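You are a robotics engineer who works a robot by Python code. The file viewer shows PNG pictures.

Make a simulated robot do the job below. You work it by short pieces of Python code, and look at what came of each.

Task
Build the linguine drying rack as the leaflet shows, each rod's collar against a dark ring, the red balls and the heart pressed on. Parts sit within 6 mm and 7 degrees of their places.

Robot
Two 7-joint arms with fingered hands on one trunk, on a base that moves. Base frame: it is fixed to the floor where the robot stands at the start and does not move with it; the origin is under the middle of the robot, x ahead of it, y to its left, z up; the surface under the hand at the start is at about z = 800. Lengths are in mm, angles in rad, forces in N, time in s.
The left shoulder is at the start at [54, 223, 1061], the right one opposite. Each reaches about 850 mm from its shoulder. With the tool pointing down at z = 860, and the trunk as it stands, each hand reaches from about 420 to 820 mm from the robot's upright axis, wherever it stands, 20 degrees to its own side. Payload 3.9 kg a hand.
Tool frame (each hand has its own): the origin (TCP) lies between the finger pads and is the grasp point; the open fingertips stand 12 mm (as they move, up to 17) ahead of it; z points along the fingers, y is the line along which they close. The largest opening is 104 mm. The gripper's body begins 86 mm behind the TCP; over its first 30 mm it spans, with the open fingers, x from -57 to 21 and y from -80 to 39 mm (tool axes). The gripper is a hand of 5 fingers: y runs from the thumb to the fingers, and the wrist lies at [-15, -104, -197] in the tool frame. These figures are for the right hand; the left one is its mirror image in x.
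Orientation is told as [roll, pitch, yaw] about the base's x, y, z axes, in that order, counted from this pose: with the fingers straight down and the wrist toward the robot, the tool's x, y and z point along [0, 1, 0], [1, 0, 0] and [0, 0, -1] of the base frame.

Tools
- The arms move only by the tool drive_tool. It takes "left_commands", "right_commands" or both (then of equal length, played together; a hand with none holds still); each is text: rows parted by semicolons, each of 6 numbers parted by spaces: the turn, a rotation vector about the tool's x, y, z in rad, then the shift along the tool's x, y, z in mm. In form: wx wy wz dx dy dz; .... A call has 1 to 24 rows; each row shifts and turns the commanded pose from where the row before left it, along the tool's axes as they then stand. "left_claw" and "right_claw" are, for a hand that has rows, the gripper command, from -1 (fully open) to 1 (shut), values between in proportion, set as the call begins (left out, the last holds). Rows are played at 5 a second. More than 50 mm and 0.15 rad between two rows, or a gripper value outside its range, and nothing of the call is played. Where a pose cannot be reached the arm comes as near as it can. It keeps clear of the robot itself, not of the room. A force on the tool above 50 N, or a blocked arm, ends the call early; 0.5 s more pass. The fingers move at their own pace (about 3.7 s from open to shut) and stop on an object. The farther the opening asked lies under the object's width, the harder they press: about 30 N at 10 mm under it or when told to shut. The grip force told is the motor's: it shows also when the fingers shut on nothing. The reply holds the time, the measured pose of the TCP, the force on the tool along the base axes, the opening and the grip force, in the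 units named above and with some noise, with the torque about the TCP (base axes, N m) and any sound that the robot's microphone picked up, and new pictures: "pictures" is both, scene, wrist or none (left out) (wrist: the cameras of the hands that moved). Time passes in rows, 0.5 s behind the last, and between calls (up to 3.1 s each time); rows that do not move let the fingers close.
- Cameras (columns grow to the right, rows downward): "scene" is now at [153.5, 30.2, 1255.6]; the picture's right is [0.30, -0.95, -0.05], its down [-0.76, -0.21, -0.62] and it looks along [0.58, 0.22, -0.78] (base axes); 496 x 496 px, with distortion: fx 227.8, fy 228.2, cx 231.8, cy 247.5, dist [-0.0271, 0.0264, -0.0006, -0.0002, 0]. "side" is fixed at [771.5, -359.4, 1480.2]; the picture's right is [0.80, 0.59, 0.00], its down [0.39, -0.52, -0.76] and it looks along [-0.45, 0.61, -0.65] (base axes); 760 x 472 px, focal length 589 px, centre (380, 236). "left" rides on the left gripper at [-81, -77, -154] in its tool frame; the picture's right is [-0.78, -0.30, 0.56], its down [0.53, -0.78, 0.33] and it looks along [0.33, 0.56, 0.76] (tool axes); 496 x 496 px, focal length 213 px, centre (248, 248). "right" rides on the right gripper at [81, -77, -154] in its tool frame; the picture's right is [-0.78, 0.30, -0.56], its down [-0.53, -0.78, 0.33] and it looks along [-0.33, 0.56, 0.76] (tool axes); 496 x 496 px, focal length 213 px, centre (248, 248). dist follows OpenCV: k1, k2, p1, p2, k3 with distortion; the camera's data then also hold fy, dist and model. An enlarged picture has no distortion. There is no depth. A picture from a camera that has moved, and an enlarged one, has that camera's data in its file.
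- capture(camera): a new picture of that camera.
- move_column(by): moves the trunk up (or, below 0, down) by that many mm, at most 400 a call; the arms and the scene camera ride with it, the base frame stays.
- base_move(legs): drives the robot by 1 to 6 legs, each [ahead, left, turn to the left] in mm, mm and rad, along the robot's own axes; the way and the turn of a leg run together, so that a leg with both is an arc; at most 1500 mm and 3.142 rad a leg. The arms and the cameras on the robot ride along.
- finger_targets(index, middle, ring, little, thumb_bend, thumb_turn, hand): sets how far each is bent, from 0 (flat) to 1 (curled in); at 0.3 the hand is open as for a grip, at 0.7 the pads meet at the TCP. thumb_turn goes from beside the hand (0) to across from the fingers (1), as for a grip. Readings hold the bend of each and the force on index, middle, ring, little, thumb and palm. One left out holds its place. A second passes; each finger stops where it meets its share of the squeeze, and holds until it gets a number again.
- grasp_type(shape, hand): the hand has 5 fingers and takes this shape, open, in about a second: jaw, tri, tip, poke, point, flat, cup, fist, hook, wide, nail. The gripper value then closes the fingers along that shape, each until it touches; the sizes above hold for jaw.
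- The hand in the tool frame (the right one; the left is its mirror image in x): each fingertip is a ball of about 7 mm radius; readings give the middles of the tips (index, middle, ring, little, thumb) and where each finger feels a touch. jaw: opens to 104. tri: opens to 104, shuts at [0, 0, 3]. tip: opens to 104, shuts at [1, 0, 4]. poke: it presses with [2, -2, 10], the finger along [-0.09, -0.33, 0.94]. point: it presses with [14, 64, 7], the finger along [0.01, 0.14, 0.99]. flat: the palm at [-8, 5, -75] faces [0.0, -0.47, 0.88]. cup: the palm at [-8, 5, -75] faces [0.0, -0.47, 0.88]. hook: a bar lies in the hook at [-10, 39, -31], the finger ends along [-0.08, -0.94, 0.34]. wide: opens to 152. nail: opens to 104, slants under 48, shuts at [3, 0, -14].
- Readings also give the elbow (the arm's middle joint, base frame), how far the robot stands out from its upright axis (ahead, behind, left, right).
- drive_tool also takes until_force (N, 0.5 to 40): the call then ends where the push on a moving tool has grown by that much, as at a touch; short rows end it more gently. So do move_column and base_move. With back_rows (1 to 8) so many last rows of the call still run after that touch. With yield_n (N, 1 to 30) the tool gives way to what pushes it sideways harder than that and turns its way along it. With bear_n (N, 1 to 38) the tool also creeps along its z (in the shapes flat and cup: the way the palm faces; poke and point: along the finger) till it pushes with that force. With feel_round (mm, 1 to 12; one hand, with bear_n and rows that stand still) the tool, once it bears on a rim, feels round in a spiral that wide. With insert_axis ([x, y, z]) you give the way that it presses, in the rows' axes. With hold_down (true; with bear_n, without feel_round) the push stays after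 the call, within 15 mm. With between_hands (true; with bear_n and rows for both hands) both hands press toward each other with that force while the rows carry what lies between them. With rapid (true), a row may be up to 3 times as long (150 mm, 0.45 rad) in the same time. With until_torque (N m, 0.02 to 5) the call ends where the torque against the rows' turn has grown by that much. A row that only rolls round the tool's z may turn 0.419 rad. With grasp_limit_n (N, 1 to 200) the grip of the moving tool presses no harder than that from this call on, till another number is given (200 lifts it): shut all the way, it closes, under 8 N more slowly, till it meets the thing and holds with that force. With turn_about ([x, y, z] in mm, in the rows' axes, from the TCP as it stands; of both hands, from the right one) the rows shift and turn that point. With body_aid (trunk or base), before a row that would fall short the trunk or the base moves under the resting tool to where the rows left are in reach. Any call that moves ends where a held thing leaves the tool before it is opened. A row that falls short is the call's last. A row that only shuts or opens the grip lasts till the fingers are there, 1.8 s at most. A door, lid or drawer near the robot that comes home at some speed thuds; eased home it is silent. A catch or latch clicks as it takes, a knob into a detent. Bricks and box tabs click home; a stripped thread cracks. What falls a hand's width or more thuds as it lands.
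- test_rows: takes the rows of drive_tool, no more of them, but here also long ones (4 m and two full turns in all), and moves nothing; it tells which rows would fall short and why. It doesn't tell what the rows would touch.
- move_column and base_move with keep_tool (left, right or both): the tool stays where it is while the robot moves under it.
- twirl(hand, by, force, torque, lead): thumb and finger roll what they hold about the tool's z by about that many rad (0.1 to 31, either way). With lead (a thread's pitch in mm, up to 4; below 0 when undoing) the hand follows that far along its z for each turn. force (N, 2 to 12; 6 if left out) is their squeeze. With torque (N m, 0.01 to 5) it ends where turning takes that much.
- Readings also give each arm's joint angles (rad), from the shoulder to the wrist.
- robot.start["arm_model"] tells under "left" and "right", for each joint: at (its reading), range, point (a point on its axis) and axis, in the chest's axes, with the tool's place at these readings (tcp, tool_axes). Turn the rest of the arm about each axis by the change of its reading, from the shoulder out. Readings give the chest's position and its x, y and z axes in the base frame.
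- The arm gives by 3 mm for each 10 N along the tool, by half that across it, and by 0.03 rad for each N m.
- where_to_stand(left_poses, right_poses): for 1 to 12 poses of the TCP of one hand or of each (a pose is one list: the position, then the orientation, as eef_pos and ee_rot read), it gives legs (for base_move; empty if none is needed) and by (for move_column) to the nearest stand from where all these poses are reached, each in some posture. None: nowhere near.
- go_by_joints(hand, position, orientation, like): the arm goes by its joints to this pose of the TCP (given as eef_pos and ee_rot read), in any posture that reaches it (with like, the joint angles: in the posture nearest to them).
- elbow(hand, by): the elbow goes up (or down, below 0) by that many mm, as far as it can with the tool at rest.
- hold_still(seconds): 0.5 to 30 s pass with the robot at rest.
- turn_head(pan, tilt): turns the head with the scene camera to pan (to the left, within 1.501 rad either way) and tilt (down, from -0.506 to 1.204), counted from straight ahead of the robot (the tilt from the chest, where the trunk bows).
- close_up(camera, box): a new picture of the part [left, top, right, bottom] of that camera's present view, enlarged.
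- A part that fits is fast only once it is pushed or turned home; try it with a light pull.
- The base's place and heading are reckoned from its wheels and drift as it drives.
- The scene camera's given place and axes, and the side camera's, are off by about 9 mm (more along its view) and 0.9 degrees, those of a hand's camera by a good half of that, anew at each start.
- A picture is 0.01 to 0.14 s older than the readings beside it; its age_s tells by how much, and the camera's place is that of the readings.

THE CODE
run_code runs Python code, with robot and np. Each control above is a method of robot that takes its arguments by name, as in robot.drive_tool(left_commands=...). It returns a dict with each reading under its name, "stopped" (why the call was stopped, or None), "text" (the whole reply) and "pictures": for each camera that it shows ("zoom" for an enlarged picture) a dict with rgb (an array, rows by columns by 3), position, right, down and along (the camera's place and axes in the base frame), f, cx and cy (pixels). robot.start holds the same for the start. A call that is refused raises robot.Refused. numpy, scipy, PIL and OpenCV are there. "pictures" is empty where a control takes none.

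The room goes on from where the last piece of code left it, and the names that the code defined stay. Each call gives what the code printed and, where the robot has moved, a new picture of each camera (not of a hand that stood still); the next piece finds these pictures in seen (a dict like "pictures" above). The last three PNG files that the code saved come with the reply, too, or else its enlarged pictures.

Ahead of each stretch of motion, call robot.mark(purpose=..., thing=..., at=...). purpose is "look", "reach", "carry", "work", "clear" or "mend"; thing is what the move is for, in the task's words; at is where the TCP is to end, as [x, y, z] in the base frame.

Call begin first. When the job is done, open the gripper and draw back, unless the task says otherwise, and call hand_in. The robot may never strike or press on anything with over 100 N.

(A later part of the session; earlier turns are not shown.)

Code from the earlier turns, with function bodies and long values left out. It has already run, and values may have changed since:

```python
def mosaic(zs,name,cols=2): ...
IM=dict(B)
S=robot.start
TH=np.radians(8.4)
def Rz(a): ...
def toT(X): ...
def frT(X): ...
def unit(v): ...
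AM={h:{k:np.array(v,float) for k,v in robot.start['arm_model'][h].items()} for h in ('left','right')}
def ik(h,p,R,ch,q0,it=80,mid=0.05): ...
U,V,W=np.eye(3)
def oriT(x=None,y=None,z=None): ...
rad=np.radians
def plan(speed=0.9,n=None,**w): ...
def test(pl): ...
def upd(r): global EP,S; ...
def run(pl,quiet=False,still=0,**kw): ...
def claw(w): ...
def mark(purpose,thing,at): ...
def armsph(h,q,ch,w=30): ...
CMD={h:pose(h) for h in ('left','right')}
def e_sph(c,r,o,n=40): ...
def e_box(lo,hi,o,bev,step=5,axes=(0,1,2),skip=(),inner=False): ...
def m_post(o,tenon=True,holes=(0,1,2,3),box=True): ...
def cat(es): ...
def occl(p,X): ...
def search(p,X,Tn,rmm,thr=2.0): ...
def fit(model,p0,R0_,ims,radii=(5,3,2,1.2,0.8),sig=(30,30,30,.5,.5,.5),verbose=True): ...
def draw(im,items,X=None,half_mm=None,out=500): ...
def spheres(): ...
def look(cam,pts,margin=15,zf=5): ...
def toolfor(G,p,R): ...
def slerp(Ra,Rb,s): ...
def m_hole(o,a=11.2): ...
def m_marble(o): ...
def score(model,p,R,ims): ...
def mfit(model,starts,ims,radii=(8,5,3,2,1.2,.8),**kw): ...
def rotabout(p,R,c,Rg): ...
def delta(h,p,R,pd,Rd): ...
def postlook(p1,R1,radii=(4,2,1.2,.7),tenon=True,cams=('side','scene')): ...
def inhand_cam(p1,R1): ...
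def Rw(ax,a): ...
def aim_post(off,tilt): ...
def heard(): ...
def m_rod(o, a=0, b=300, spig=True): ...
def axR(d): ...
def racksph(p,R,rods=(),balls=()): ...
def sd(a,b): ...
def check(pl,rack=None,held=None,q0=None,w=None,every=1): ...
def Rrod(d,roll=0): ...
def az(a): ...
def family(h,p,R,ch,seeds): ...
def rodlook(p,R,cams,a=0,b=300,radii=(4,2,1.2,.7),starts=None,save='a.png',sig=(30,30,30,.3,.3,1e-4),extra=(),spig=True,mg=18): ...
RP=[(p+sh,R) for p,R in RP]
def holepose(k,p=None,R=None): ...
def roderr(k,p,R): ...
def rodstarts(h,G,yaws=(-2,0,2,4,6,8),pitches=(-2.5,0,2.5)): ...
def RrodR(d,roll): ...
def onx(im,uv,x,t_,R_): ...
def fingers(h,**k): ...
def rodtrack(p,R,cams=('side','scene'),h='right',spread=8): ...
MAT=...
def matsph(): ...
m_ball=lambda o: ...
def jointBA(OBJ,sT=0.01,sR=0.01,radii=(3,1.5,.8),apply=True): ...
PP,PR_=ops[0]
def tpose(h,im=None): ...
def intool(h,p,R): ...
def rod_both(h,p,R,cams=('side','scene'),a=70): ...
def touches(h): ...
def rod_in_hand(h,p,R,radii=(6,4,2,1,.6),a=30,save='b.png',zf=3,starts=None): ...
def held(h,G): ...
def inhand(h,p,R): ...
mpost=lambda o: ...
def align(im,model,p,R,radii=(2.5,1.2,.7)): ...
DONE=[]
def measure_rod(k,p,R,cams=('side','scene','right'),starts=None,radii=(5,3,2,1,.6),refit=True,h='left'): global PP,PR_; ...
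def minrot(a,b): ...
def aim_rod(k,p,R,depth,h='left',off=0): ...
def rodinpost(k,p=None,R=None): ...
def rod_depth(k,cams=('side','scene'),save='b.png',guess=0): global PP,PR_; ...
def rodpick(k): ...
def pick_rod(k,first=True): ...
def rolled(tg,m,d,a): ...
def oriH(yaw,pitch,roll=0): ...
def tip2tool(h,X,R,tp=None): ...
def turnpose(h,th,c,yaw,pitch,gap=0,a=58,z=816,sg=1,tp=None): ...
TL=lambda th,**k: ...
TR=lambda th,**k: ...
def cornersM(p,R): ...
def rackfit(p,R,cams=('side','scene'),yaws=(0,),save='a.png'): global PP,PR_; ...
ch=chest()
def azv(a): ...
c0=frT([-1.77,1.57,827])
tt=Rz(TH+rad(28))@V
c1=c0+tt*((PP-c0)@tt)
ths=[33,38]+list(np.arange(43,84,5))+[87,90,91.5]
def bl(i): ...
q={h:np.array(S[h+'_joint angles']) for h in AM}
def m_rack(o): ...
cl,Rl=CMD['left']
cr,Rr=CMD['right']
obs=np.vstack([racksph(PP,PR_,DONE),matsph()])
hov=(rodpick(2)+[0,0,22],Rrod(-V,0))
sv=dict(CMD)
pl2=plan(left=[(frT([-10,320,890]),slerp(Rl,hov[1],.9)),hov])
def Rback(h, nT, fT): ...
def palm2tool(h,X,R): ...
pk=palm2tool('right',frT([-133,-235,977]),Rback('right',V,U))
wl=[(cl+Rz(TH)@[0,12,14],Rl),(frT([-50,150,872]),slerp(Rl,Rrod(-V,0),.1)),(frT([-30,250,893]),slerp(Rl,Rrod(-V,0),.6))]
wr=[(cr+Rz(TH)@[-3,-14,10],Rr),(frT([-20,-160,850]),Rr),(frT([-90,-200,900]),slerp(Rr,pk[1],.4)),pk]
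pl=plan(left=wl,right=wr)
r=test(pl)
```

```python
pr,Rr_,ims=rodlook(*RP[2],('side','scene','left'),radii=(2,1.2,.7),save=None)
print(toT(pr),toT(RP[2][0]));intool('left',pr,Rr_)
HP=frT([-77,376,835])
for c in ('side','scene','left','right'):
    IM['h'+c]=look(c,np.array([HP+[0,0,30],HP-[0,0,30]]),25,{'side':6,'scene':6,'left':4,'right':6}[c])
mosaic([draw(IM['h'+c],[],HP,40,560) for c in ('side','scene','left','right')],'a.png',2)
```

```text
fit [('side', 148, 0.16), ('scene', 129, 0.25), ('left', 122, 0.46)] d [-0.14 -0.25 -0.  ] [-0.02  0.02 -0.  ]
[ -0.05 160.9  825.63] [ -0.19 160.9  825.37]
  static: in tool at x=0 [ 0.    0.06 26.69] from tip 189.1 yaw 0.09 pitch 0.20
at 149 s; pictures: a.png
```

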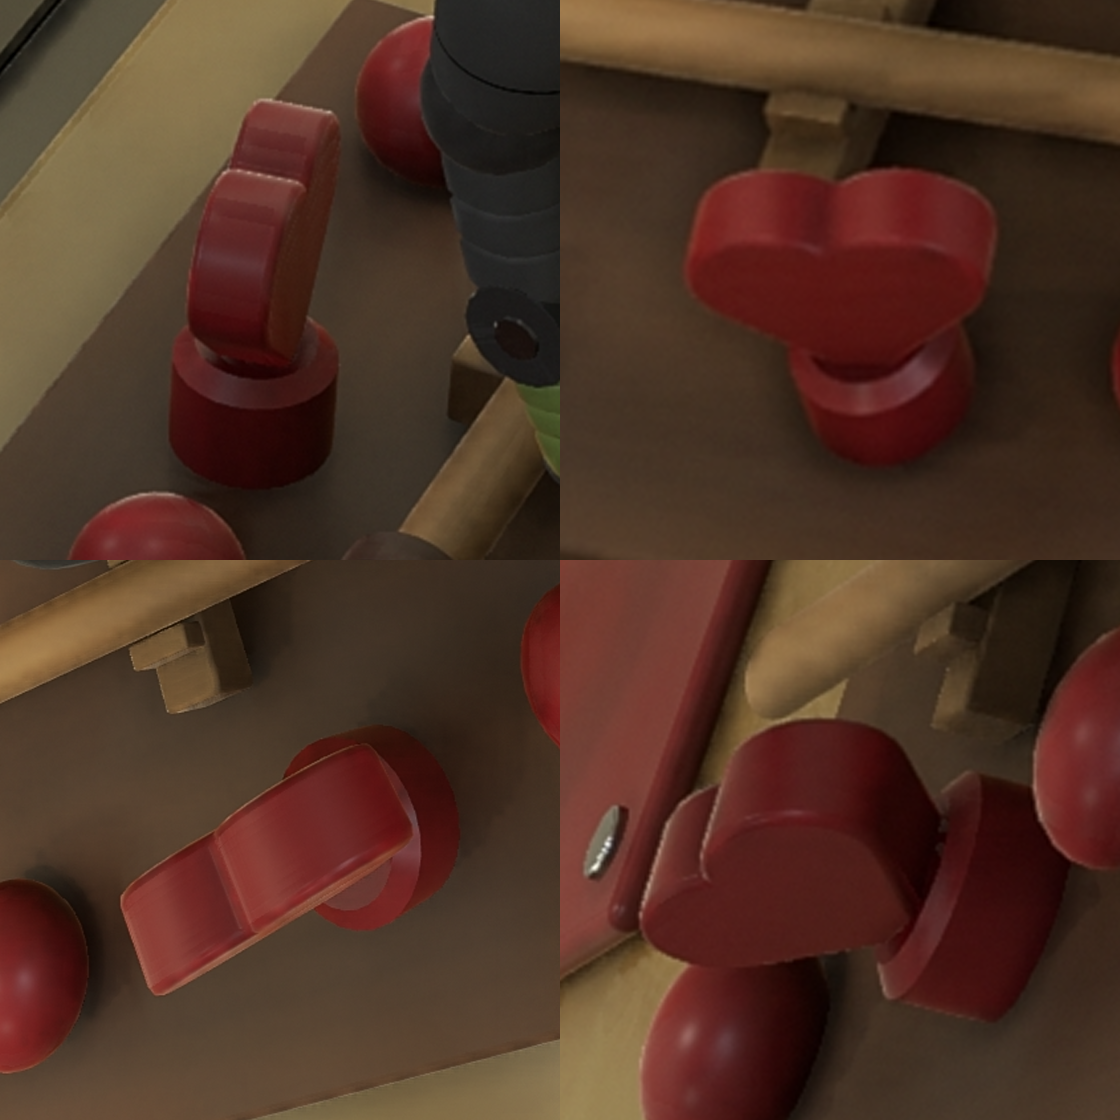

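```python
ok=pick_rod(2)
if ok:
    G=inhand('left',*RP[2]);c,Rc=CMD['left']
    m,d=holepose(2);mark('carry','rod 3',m-d*24+[0,0,3])
    run({'left':[(c+[0,0,z],Rc) for z in (3,9,18,26,30)]});touches('left')
    p,R=held('left',G)
    p,R,ims=rodlook(p,R,('side','scene','left','right'),starts=rodstarts('left',G,yaws=(-3,0,3,6),pitches=(-4,0,3)))
    intool('left',p,R);G=inhand('left',p,R)
```

```text
static: in tool at x=0 [ 0.   -0.14 27.  ] from tip 189.1 yaw 0.10 pitch 0.19
  static: in tool at x=0 [ 0.   -1.85  3.55] from tip 190.9 yaw 0.08 pitch 0.22
[0.5, 1.0, 0.2] [0.2, 0.0, 0.0, 0.0, 0.0, 0.0]
t 152.2 stopped: None
  > left joints allow a turn about the tool's z of: [3.491, -3.491]
  left T [  1.48 351.89 827.9 ] err [ 1.1  -0.82  0.02] [-0.06 -0.46 -0.26] F [ 1.34 -1.21  0.7 ] M [-0.03  0.   -0.04]
    w 5.7 gf 8.0 ff [4.6, 1.8, 1.5, 0.0, 7.1, 0.0] q [ 0.08  0.59 -0.21  1.84  0.31 -1.17  0.5 ] elb [-377.  492.  987.]
[[-6.0, 8.8, 4.5], [11.4, 9.9, 4.4], [28.4, 8.5, 0.3], [43.1, 5.2, -12.0], [-0.4, -14.1, 2.3]] ['left_touch: [[-5.8, 3.2, 4.0], [10.5, 4.1, 4.4], [27.7, 4.7, 2.4], -, [-0.2, -9.0, 2.8]]']
  static: in tool at x=0 [ 0.   -2.15  3.9 ] from tip 190.6 yaw 0.15 pitch 0.23
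t 153.5 stopped: None
  > left joints allow a turn about the tool's z of: [3.491, -3.491]
  left T [  0.2  353.49 857.1 ] err [-0.18  0.78 -0.78] [-0.11 -0.34 -0.04] F [-0.6  -0.62  0.5 ] M [ 0.04 -0.02  0.06]
    w 5.3 gf 7.1 ff [4.7, 1.4, 0.8, 0.1, 6.8, 0.1] q [ 0.09  0.62 -0.19  1.91  0.34 -1.25  0.51] elb [-370.  502.  997.]
[[-6.0, 8.8, 4.5], [10.5, 9.1, 3.9], [28.6, 8.0, 0.4], [43.1, 5.2, -12.0], [-0.4, -14.1, 2.3]] ['left_touch: [[-5.0, 4.1, 3.9], [11.3, 3.9, 4.1], [26.5, 3.1, 1.7], -, [0.3, -9.0, 3.7]]']
  scores [np.float64(0.25), np.float64(0.25), np.float64(0.25), np.float64(0.24), np.float64(0.22), np.float64(0.21), np.float64(0.19), np.float64(0.19), np.float64(0.17), np.float64(0.16), np.float64(0.16), np.float64(0.1)]
  fit [('side', 127, 0.18), ('scene', 105, 0.66), ('left', 59, 0.18), ('right', 167, 1.05)] d [ 0.01  0.01 -0.01] [-0.  0.  0.]
  static: in tool at x=0 [ 0.   -3.02  7.27] from tip 188.5 yaw 3.12 pitch 1.16
at 154 s; pictures: scene, left, side, a.png
```

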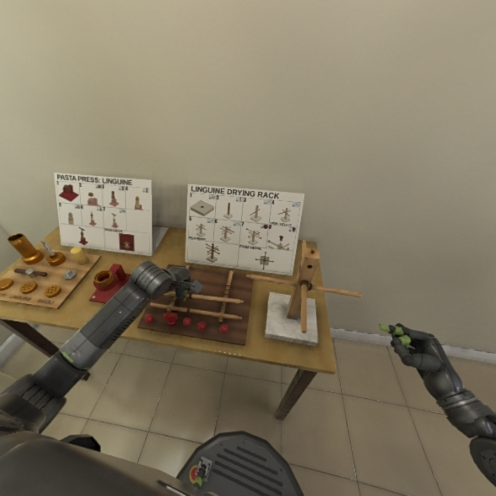

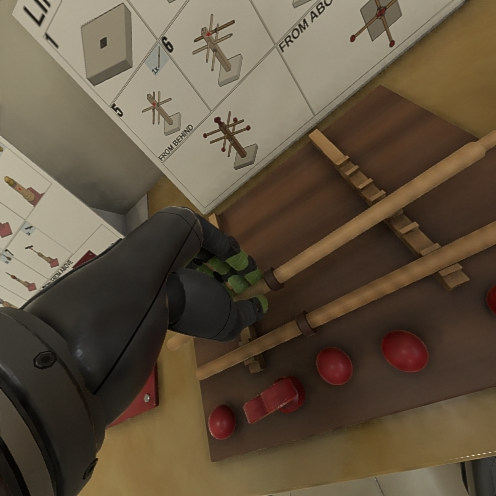

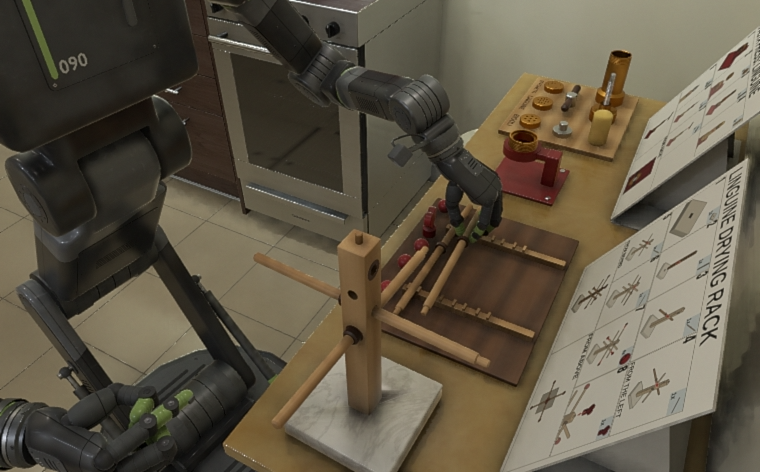

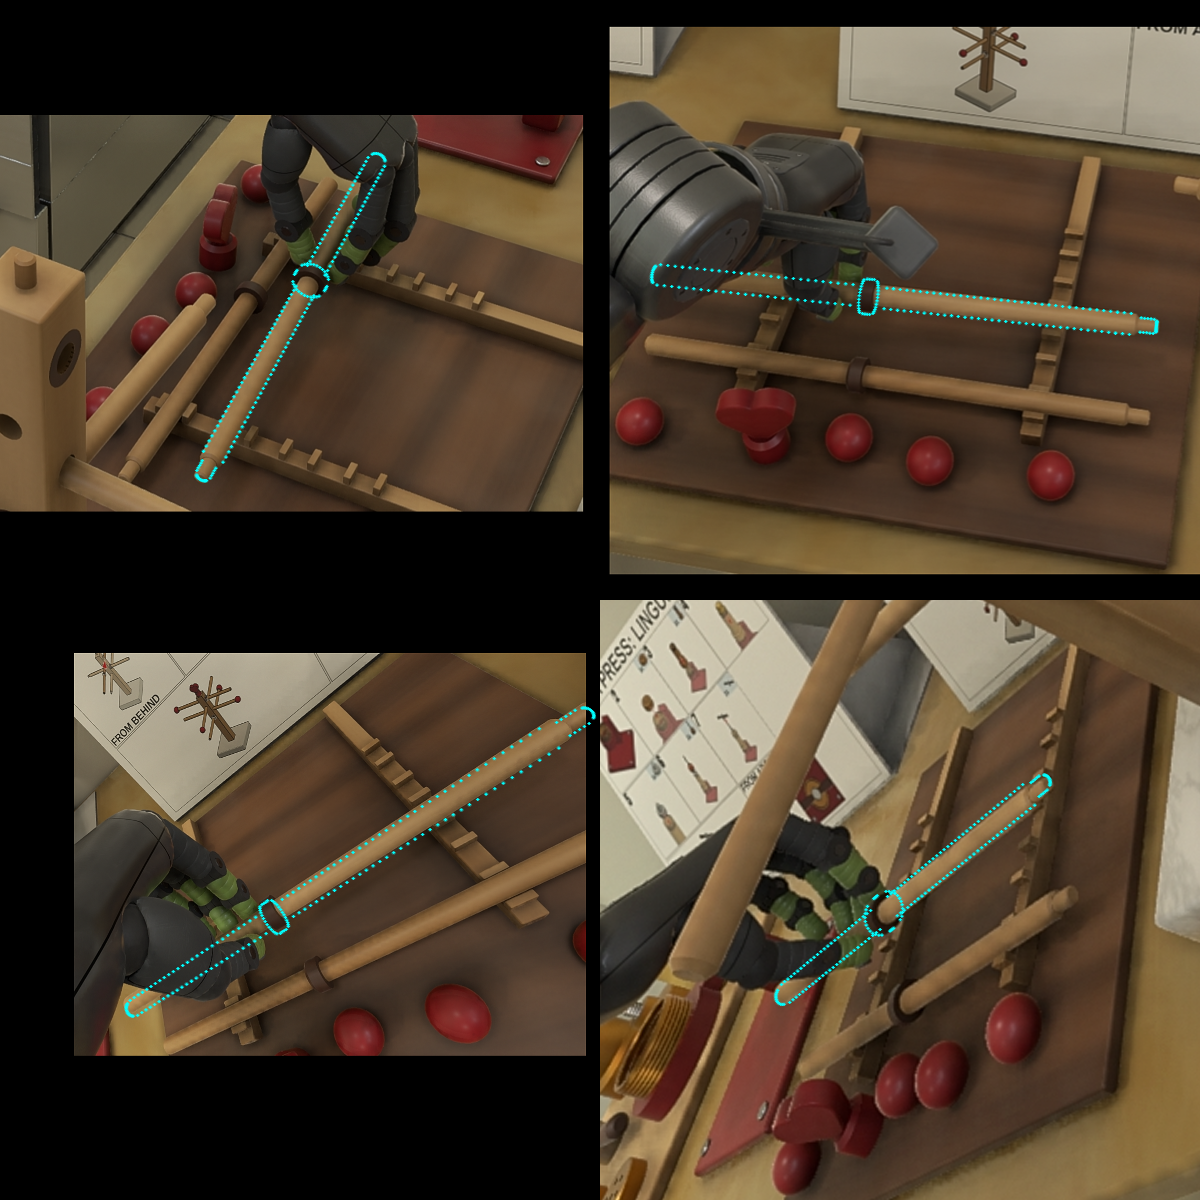

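```python
t_,R_=tpose('left');G0=(np.array([-190.6,-2.2,3.9]),G[1]);G0=(G0[0],minrot(G[1][:,2],-U)@G[1])
p,R,ims=rodlook(p,R,('side','scene','left'),starts=rodstarts('left',G0,yaws=(1,2,3,4),pitches=(-1,0,1,2)),save=None)
intool('left',p,R);G=inhand('left',p,R)
def rodtarget(k,depth,G,Rt0):
    m,d=holepose(k);Rt=minrot(Rt0@G[1][:,2],d)@Rt0;return m+d*depth-Rt@G[0],Rt
def rodsph(G): return np.array([np.r_[G[0]-G[1][:,2]*a,6] for a in np.arange(4,298,10)])
tg=rodtarget(2,-14,G,Rrod(-V,20));c,Rc=CMD['left']
wl=[(frT([-5,385,930]),slerp(Rc,tg[1],.3)),(frT([0,385,1010]),slerp(Rc,tg[1],.6)),(frT([4,335,1043]),slerp(Rc,tg[1],.9)),tg]
pl=plan(left=wl,speed=.65)
MAT.pop(2,None);obs=np.vstack([racksph(PP,PR_,DONE),matsph()])
check(pl,obs,held={'left':rodsph(G)},every=2);test(pl);
```

```text
scores [np.float64(0.36), np.float64(0.36), np.float64(0.36), np.float64(0.36), np.float64(0.36), np.float64(0.36), np.float64(0.36), np.float64(0.36), np.float64(0.36), np.float64(0.36), np.float64(0.36), np.float64(0.36), np.float64(0.35), np.float64(0.35), np.float64(0.35), np.float64(0.35)]
  fit [('side', 137, 0.18), ('scene', 101, 0.1), ('left', 73, 0.27)] d [ 0.02 -0.02 -0.09] [ 0.04 -0.01  0.  ]
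  static: in tool at x=0 [ 0.   -2.45  5.54] from tip 189.9 yaw 2.91 pitch 1.69
0 l [-1.0, 360.0, 869.0] e0 m0.60 self177 leaf167 low856 rack32 | held: rack34 leaf174 low852 other357 arms402
2 l [-5.0, 384.0, 919.0] e0 m0.56 self208 leaf192 low905 rack68 | held: rack68 leaf207 low903 other365 arms438
4 l [-3.0, 385.0, 978.0] e0 m0.40 self232 leaf216 low963 rack118 | held: rack32 leaf238 low963 other358 arms461
6 l [2.0, 369.0, 1030.0] e0 m0.25 self250 leaf234 low1015 rack169 | held: rack41 leaf263 low1018 other344 arms474
8 l [5.0, 313.0, 1043.0] e0 m0.21 self247 leaf234 low1027 rack147 | held: rack48 leaf265 low1032 other293 arms437
10 l [8.0, 256.0, 1042.0] e0 m0.24 self241 leaf230 low1026 rack95 | held: rack35 leaf262 low1032 other242 arms392
12 l [10.0, 228.0, 1042.0] e0 m0.29 self241 leaf229 low1025 rack73 | held: rack7 leaf260 low1031 other218 arms370
{'left': array([ 1.12,  0.73, -0.94,  1.77,  1.07, -1.72,  0.91])}
every row is in reach
left fingertips at the last pose, as now bent (base frame): [[479.0, 190.0, 1035.0], [478.0, 207.0, 1035.0], [478.0, 224.0, 1039.0], [478.0, 239.0, 1050.0], [459.0, 194.0, 1044.0]]
at 154 s; pictures: scene, side, 895_zoom.png, 896_zoom.png, 897_zoom.png
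```

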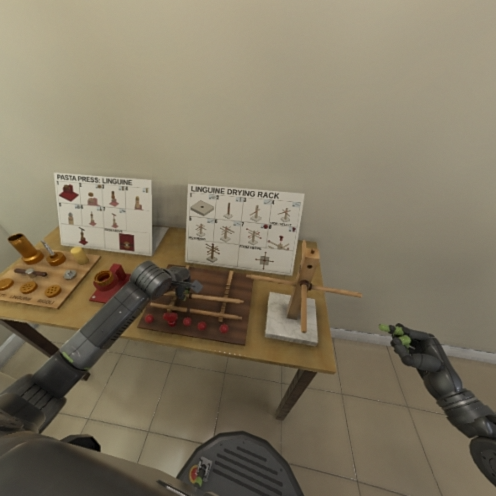

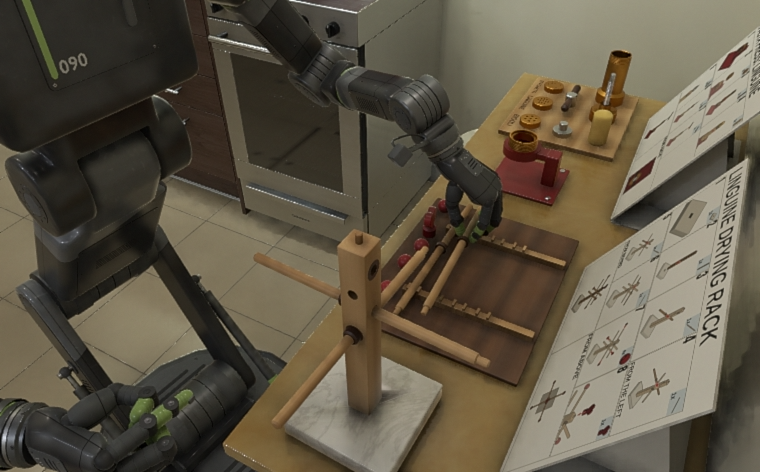

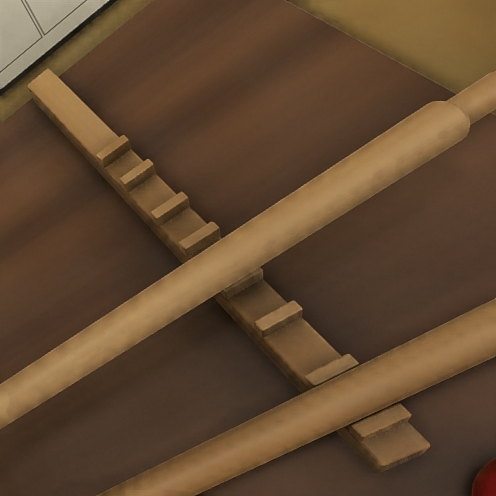

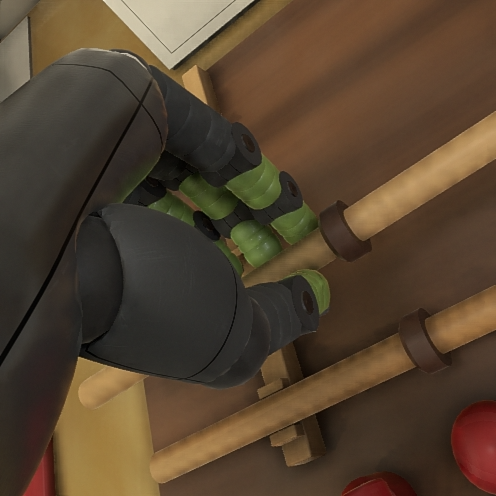

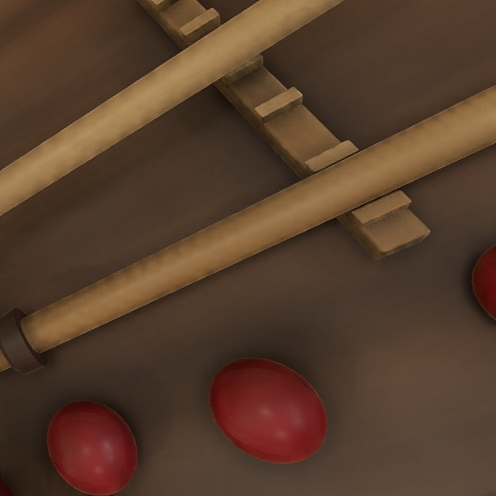

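```python
tg=rodtarget(2,-14,G,Rrod(-V,25))
wl=[(frT([-5,385,930]),slerp(Rc,tg[1],.35)),(frT([0,385,1010]),slerp(Rc,tg[1],.75)),(frT([4,335,1043]),slerp(Rc,tg[1],.97)),tg]
run(plan(left=wl,speed=.6));touches('left')
p,R=measure_rod(2,*held('left',G),cams=('side','scene','left'),starts=rodstarts('left',G,yaws=(-2,0,2),pitches=(-3,-1.5,0,1.5)))
```

```text
t 157.1 stopped: None
  > left joints allow a turn about the tool's z of: [2.094, -1.92]
  left T [  11.15  226.33 1040.8 ] err [ 1.1  -1.84 -0.58] [-0.12 -0.22 -0.05] F [ 0.3  -0.04  0.1 ] M [ 0.02 -0.02  0.02]
    w 5.8 gf 7.5 ff [4.6, 2.1, 0.7, 0.0, 7.0, 0.0] q [ 1.09  0.66 -0.85  1.69  1.07 -1.82  0.85] elb [-174.  471. 1148.]
[[-6.0, 8.8, 4.5], [10.5, 9.1, 3.9], [28.8, 9.1, -0.4], [43.1, 5.2, -12.0], [-0.4, -14.1, 2.3]] ['left_touch: [[-5.8, 4.1, 5.5], [10.0, 3.2, 3.2], [27.8, 3.6, 2.4], -, [0.3, -7.7, 3.0]]']
  post [ -3.7    9.13 827.2 ] [ 0.29  0.11 88.27]
  cam shifts [[0.3, -0.3, 0.2], [0.3, -0.0, 0.2], [-0.5, -1.1, -0.0]]
  scores [np.float64(0.59), np.float64(0.59), np.float64(0.59), np.float64(0.58), np.float64(0.58), np.float64(0.58), np.float64(0.58), np.float64(0.58), np.float64(0.58), np.float64(0.58), np.float64(0.58), np.float64(0.32)]
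  fit [('side', 99, 0.16), ('scene', 130, 0.09), ('left', 110, 0.35)] d [0.01 0.   0.06] [-0.01  0.    0.  ]
rod tip depth -12.3 side -0.91 up 1.74 | at mouth side -1.24 up 1.83 | angle side -1.52 up 0.41
  static: in tool at x=0 [ 0.   -0.94  3.6 ] from tip 189.1 yaw 1.80 pitch 2.00
at 157 s; pictures: scene, left, side, a.png
```

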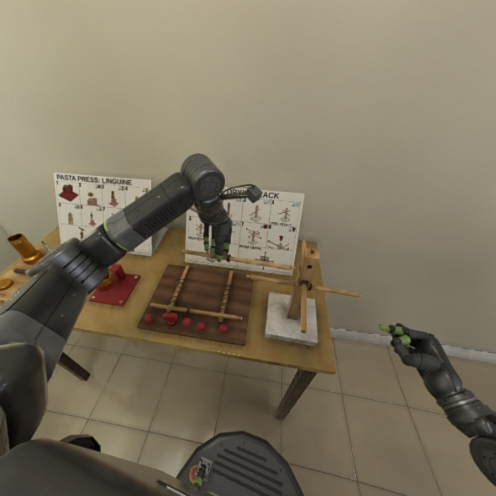

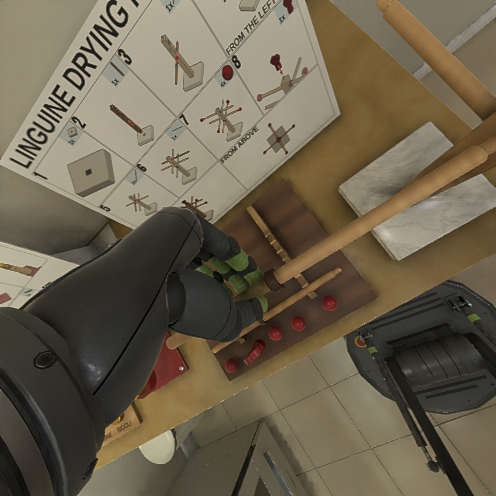

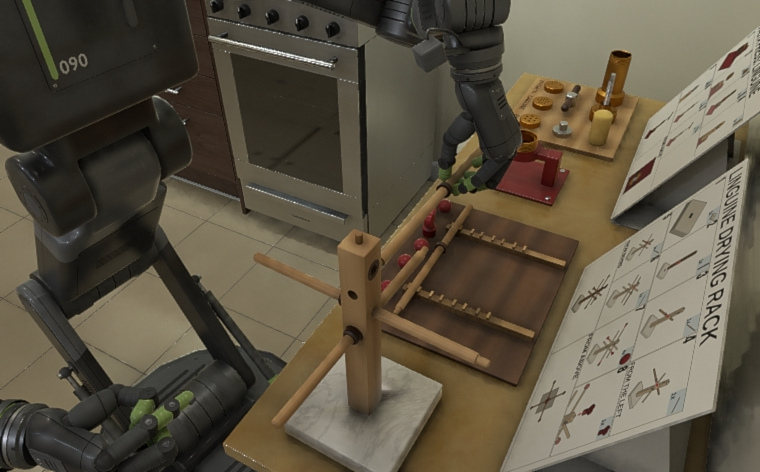

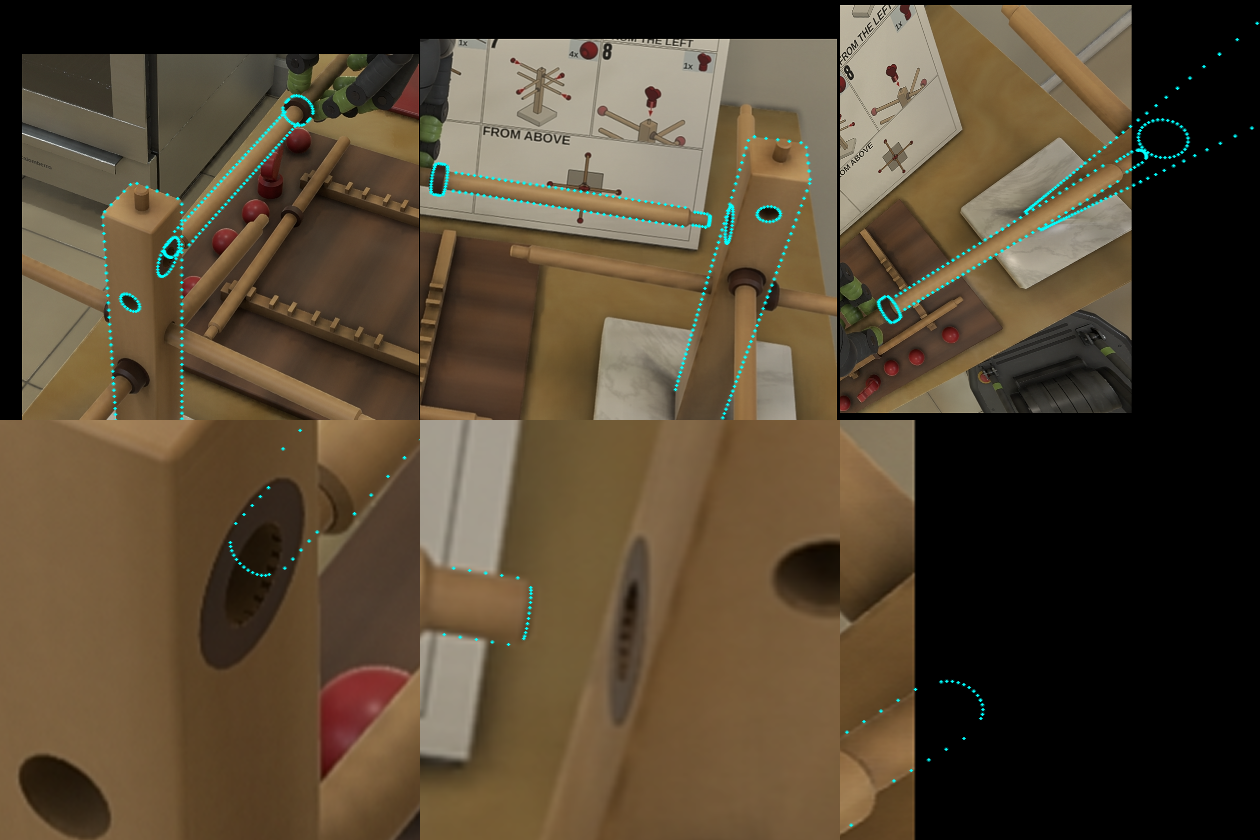

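```python
def rodoff(k,p,R):
    m,d=holepose(k);e=p-m;return np.linalg.norm(e-d*(e@d))
G=inhand('left',p,R)
run(plan(left=[aim_rod(2,p,R,-2.5)],n=3),quiet=True)
p,R=measure_rod(2,*held('left',G),cams=('side','scene','left'))
if rodoff(2,p,R)<1.3:
    pl={'left':[aim_rod(2,p,R,x) for x in (0,3,6,9,11,13,16,20,25,30,35,40)]}
    r=run(pl,until_force=2.5);touches('left')
```

```text
post [ -3.67   9.17 827.21] [ 0.31  0.11 88.19]
  cam shifts [[0.2, -0.3, 0.2], [0.3, -0.0, 0.1], [-0.3, -0.4, -0.5]]
  fit [('side', 97, 0.15), ('scene', 119, 0.07), ('left', 113, 0.33)] d [-2.11  2.71  0.89] [-0.72 -0.64  0.  ]
rod tip depth -4.2 side 0.14 up -3.16 | at mouth side 0.17 up -3.24 | angle side 0.33 up -1.05
  static: in tool at x=0 [ 0.   -0.96  3.93] from tip 190.0 yaw 2.43 pitch 2.72
at 158 s; pictures: scene, left, side, a.png
```

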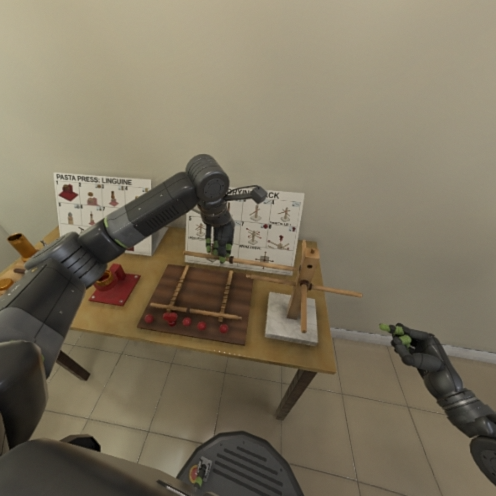

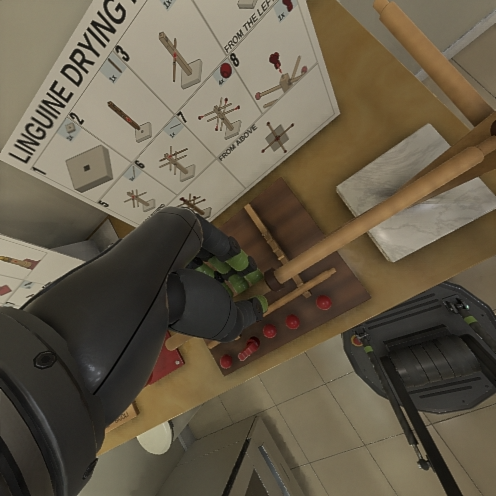

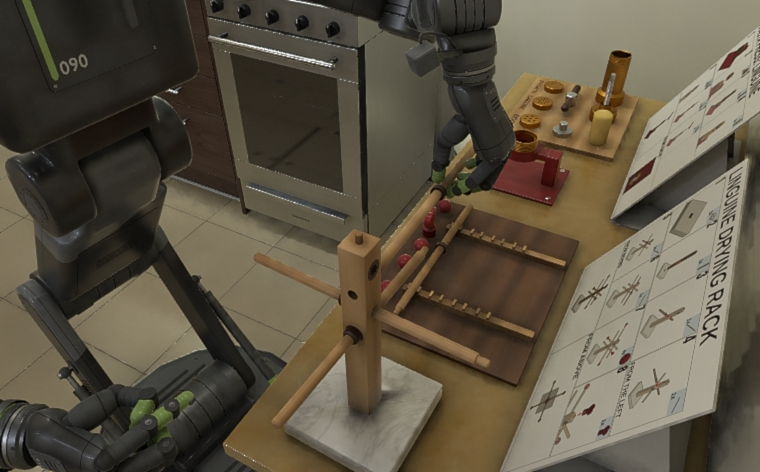

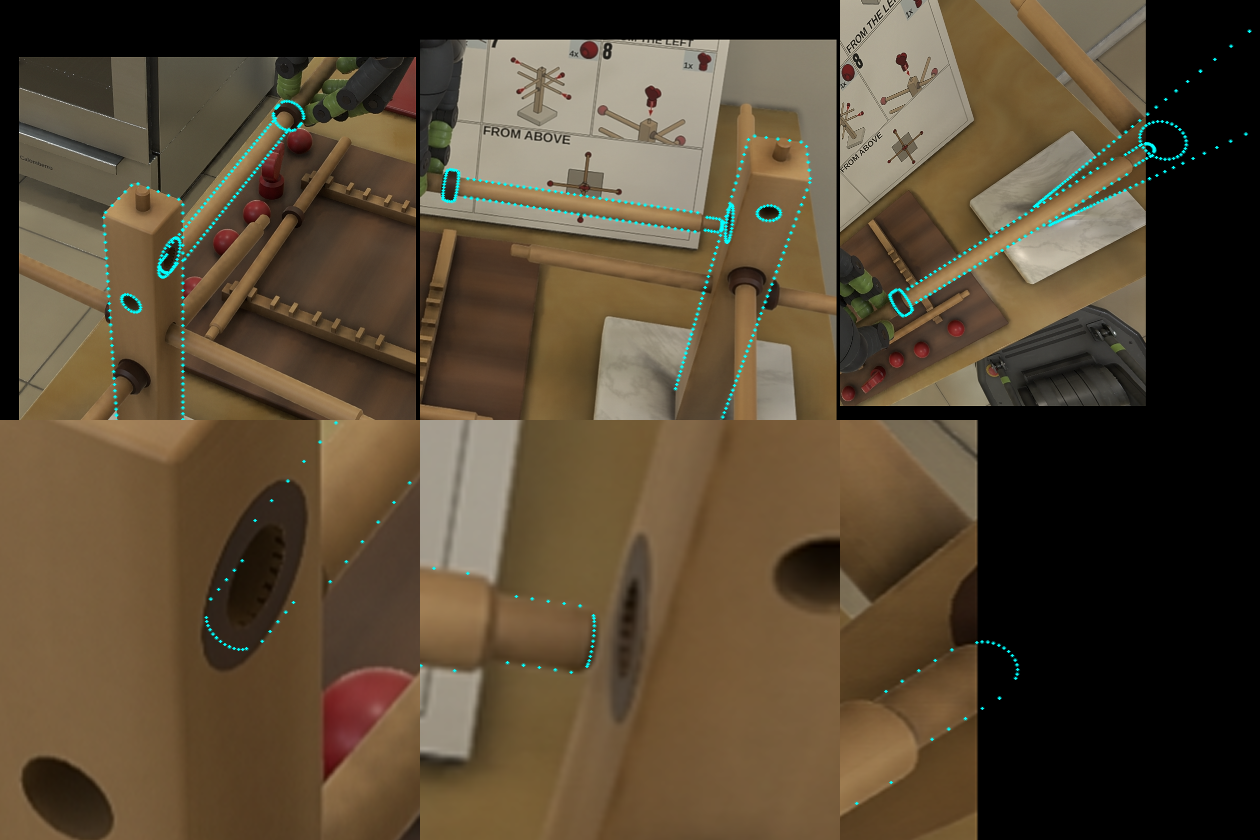

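```python
G=inhand('left',p,R)
pl={'left':[aim_rod(2,p,R,x,off=np.array([0,0,.6])) for x in (-3,0,3,6,9,11,13,16,20,25,30,35,40)]}
r=run(pl,until_force=2.5);touches('left')
p,R=measure_rod(2,*held('left',G),cams=('side','scene','left'),starts=rodstarts('left',G,yaws=(-2,0,2),pitches=(-1.5,0,1.5)))
```

```text
t 159.6 stopped: stopped in row 4 (left hand): the force on the tool changed by as much as was asked; the commanded pose now lies on the row's line, as far along as the tool got
  > left joints allow a turn about the tool's z of: [2.094, -1.92]
  > stopped in row 4 (left hand): the force on the tool changed by as much as was asked; the commanded pose now lies on the row's line, as far along as the tool got
  left T [   5.19  214.07 1042.7 ] err [ 0.06 39.66  1.52] [ 0.12 -0.1   0.32] F [ 0.53  0.83 -0.5 ] M [ 0.04 -0.01 -0.02]
    w 5.5 gf 7.4 ff [5.3, 1.4, 0.6, 0.1, 7.3, 0.0] q [ 1.13  0.66 -0.92  1.71  1.11 -1.79  0.93] elb [-171.  470. 1156.]
[[-6.0, 8.8, 4.5], [10.7, 8.9, 2.6], [27.0, 9.2, 0.0], [43.1, 5.2, -12.0], [0.5, -13.0, 2.9]] ['left_touch: [[-7.2, 4.0, 4.3], [10.4, 4.9, 2.9], [26.6, 2.6, 2.0], -, [1.0, -7.6, 3.0]]']
  post [ -2.96   8.95 827.21] [ 0.17  0.02 87.91]
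  cam shifts [[0.2, -0.3, 0.3], [0.0, 0.1, 0.1], [-0.2, -1.7, -0.5]]
  scores [np.float64(0.77), np.float64(0.77), np.float64(0.77), np.float64(0.77), np.float64(0.77), np.float64(0.77), np.float64(0.77), np.float64(0.77), np.float64(0.35)]
  fit [('side', 97, 0.09), ('scene', 108, 0.07), ('left', 105, 0.17)] d [-0.01 -0.    0.03] [-0.   -0.01 -0.  ]
rod tip depth -0.7 side 1.22 up 6.10 | at mouth side 1.23 up 6.12 | angle side 0.96 up 1.38
  static: in tool at x=0 [ 0.   -1.97  4.02] from tip 187.6 yaw 2.17 pitch 1.20
at 160 s; pictures: scene, left, side, a.png
```

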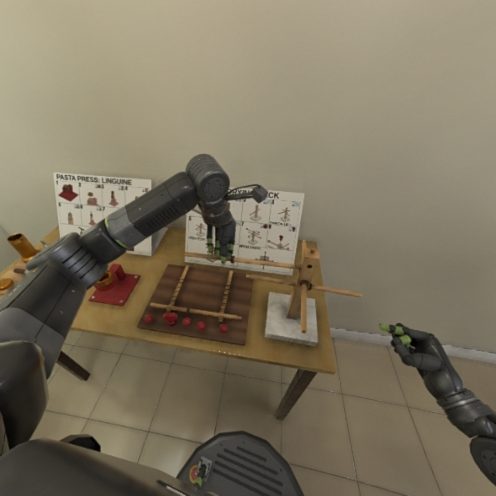

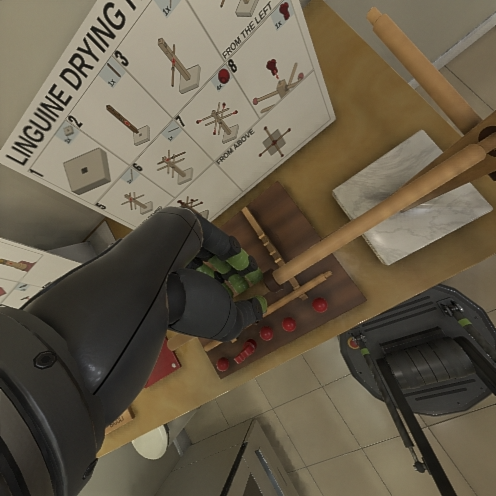

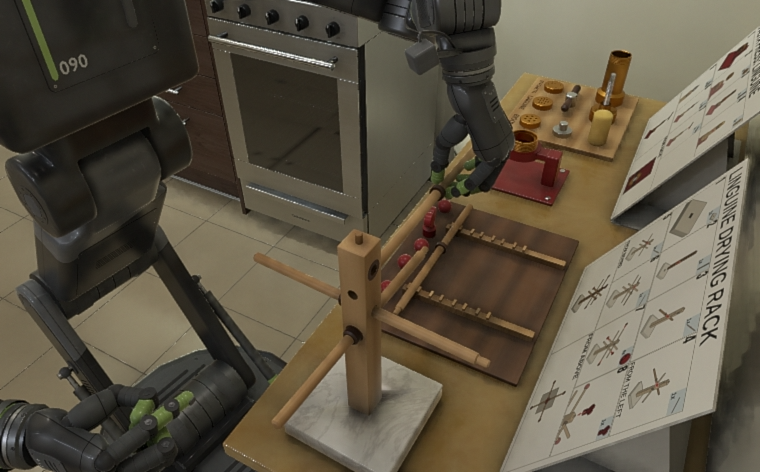

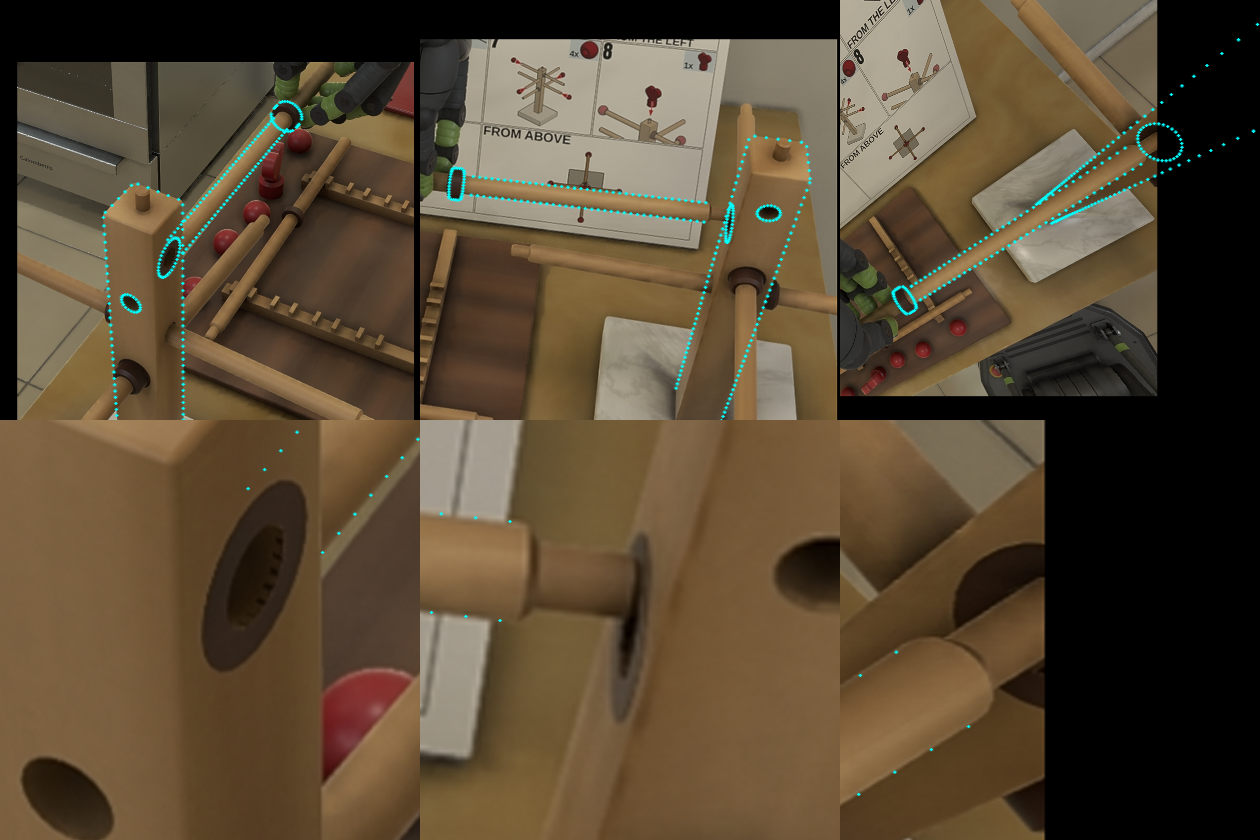

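```python
G=inhand('left',p,R)
run(plan(left=[aim_rod(2,p,R,-0.7)],n=6));touches('left')
p,R=measure_rod(2,*held('left',G),cams=('side','scene','left'),starts=rodstarts('left',G,yaws=(-1,0,1),pitches=(-1.5,0,1.5)))
```

```text
t 160.9 stopped: None
  > left joints allow a turn about the tool's z of: [2.094, -1.92]
  left T [   8.69  214.46 1041.3 ] err [1.55 0.5  0.15] [-0.19 -0.09 -0.11] F [0.22 0.78 0.3 ] M [-0.02  0.01 -0.01]
    w 6.7 gf 7.6 ff [5.4, 0.9, 0.6, 0.0, 6.9, 0.0] q [ 1.14  0.65 -0.94  1.7   1.1  -1.8   0.92] elb [-167.  468. 1157.]
[[-6.0, 8.8, 4.5], [10.7, 9.8, 3.3], [27.8, 8.6, 0.0], [43.1, 5.2, -12.0], [-0.1, -12.0, 2.9]] ['left_touch: [[-7.1, 4.7, 3.7], [10.0, 4.1, 4.0], [26.6, 3.1, 2.9], -, [0.2, -8.2, 2.9]]']
  post [ -3.     8.98 827.17] [ 0.16  0.01 88.02]
  cam shifts [[0.2, -0.4, 0.3], [0.0, 0.0, 0.2], [-1.9, -0.2, -0.3]]
  scores [np.float64(0.65), np.float64(0.65), np.float64(0.65), np.float64(0.65), np.float64(0.65), np.float64(0.65), np.float64(0.33), np.float64(0.32), np.float64(0.17)]
  fit [('side', 98, 0.12), ('scene', 114, 0.08), ('left', 112, 0.19)] d [-0.    0.01  0.01] [-0.01 -0.    0.  ]
rod tip depth -0.5 side 3.91 up 1.64 | at mouth side 3.92 up 1.64 | angle side 0.99 up 0.41
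  static: in tool at x=0 [0.   0.34 4.3 ] from tip 189.5 yaw 3.14 pitch 0.43
at 161 s; pictures: scene, side, a.png
```

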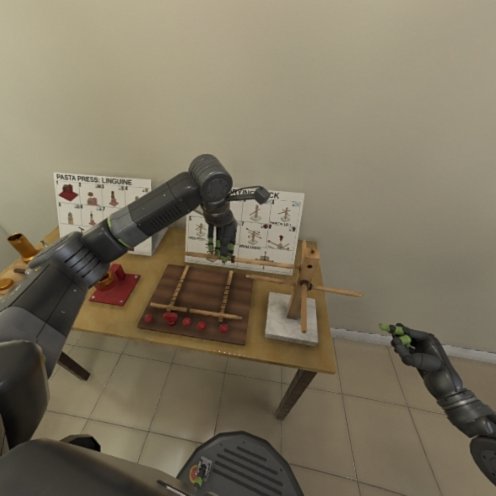

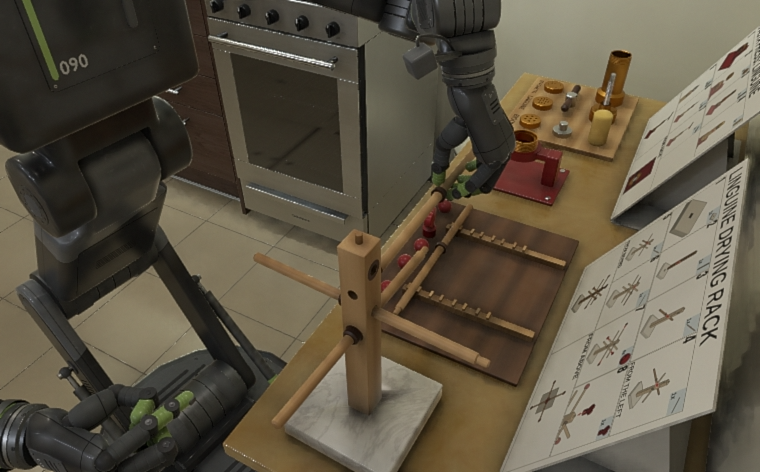

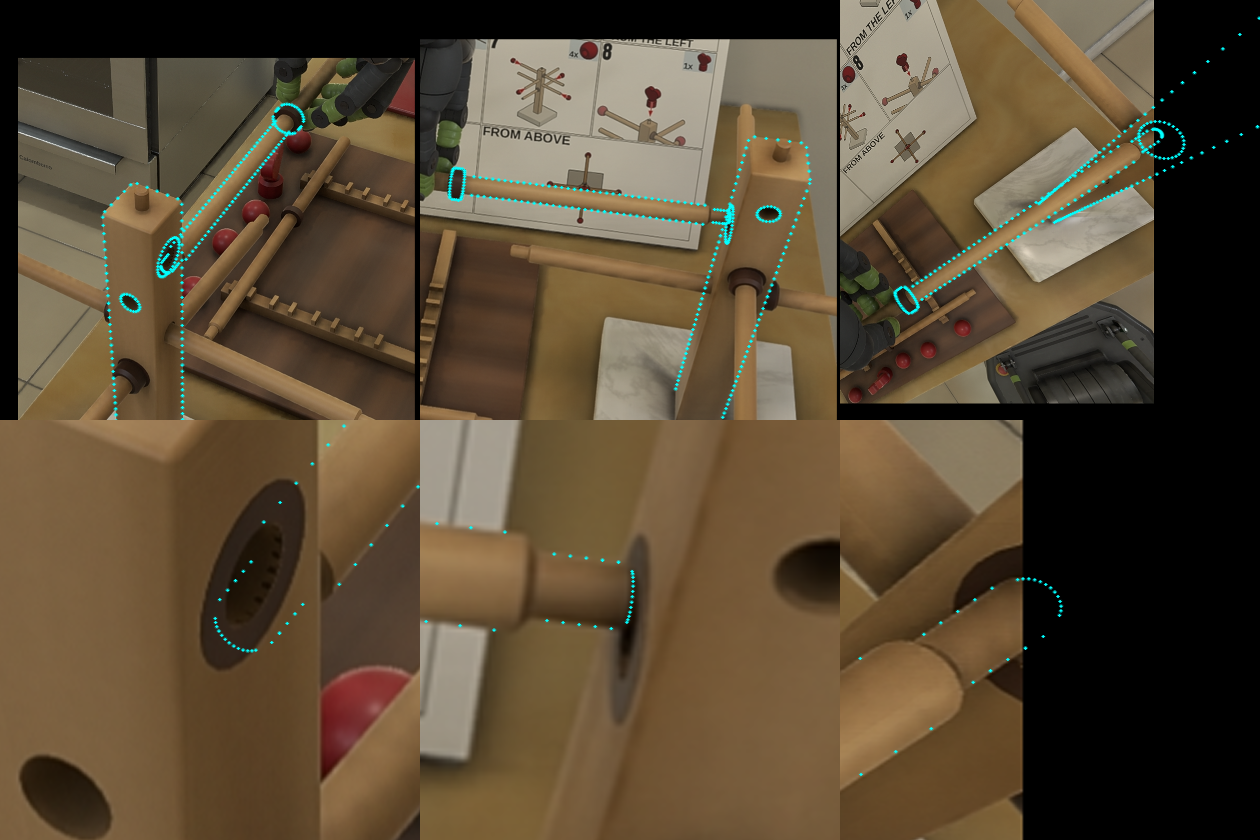

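```python
G=inhand('left',p,R);m,d=holepose(2);e=m-p;e-=d*(e@d);c,Rc=CMD['left']
run({'left':[(c+e*f+d*x,Rc) for f,x in ((.35,0),(.7,.3),(1,.8),(1,2.0))]},until_force=2.5);touches('left')
p,R=measure_rod(2,*held('left',G),cams=('side','scene','left'),starts=rodstarts('left',G,yaws=(-1,0,1),pitches=(-1.5,0,1.5)))
```

```text
t 162.1 stopped: None
  > left joints allow a turn about the tool's z of: [2.094, -1.92]
  left T [   4.99  214.1  1038.1 ] err [ 1.84  1.99 -1.41] [-0.09 -0.1  -0.04] F [-0.13  2.55 -0.5 ] M [0.03 0.01 0.04]
    w 6.7 gf 7.4 ff [5.7, 0.8, 0.5, 0.1, 6.8, 0.0] q [ 1.14  0.65 -0.94  1.71  1.09 -1.8   0.92] elb [-166.  472. 1153.]
[[-6.0, 8.8, 4.5], [10.7, 9.8, 3.3], [27.8, 8.6, 0.0], [43.1, 5.2, -12.0], [-0.1, -12.0, 2.9]] ['left_touch: [[-7.2, 4.7, 3.4], [10.1, 4.1, 2.8], [26.9, 1.5, 1.6], -, [0.5, -7.6, 3.4]]']
  post [ -3.49   9.23 827.15] [ 0.28  0.04 88.17]
  cam shifts [[0.2, -0.4, 0.2], [0.3, -0.0, 0.2], [-0.4, -1.0, -0.4]]
  scores [np.float64(0.74), np.float64(0.74), np.float64(0.73), np.float64(0.73), np.float64(0.73), np.float64(0.73), np.float64(0.73), np.float64(0.73), np.float64(0.73)]
  fit [('side', 97, 0.16), ('scene', 108, 0.1), ('left', 106, 0.19)] d [ 0.   -0.01 -0.01] [0.01 0.01 0.  ]
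rod tip depth -0.3 side 3.48 up 1.95 | at mouth side 3.49 up 1.96 | angle side 1.48 up 1.25
  static: in tool at x=0 [ 0.   -1.13  3.85] from tip 188.2 yaw 3.35 pitch -0.54
at 162 s; pictures: scene, side, a.png
```

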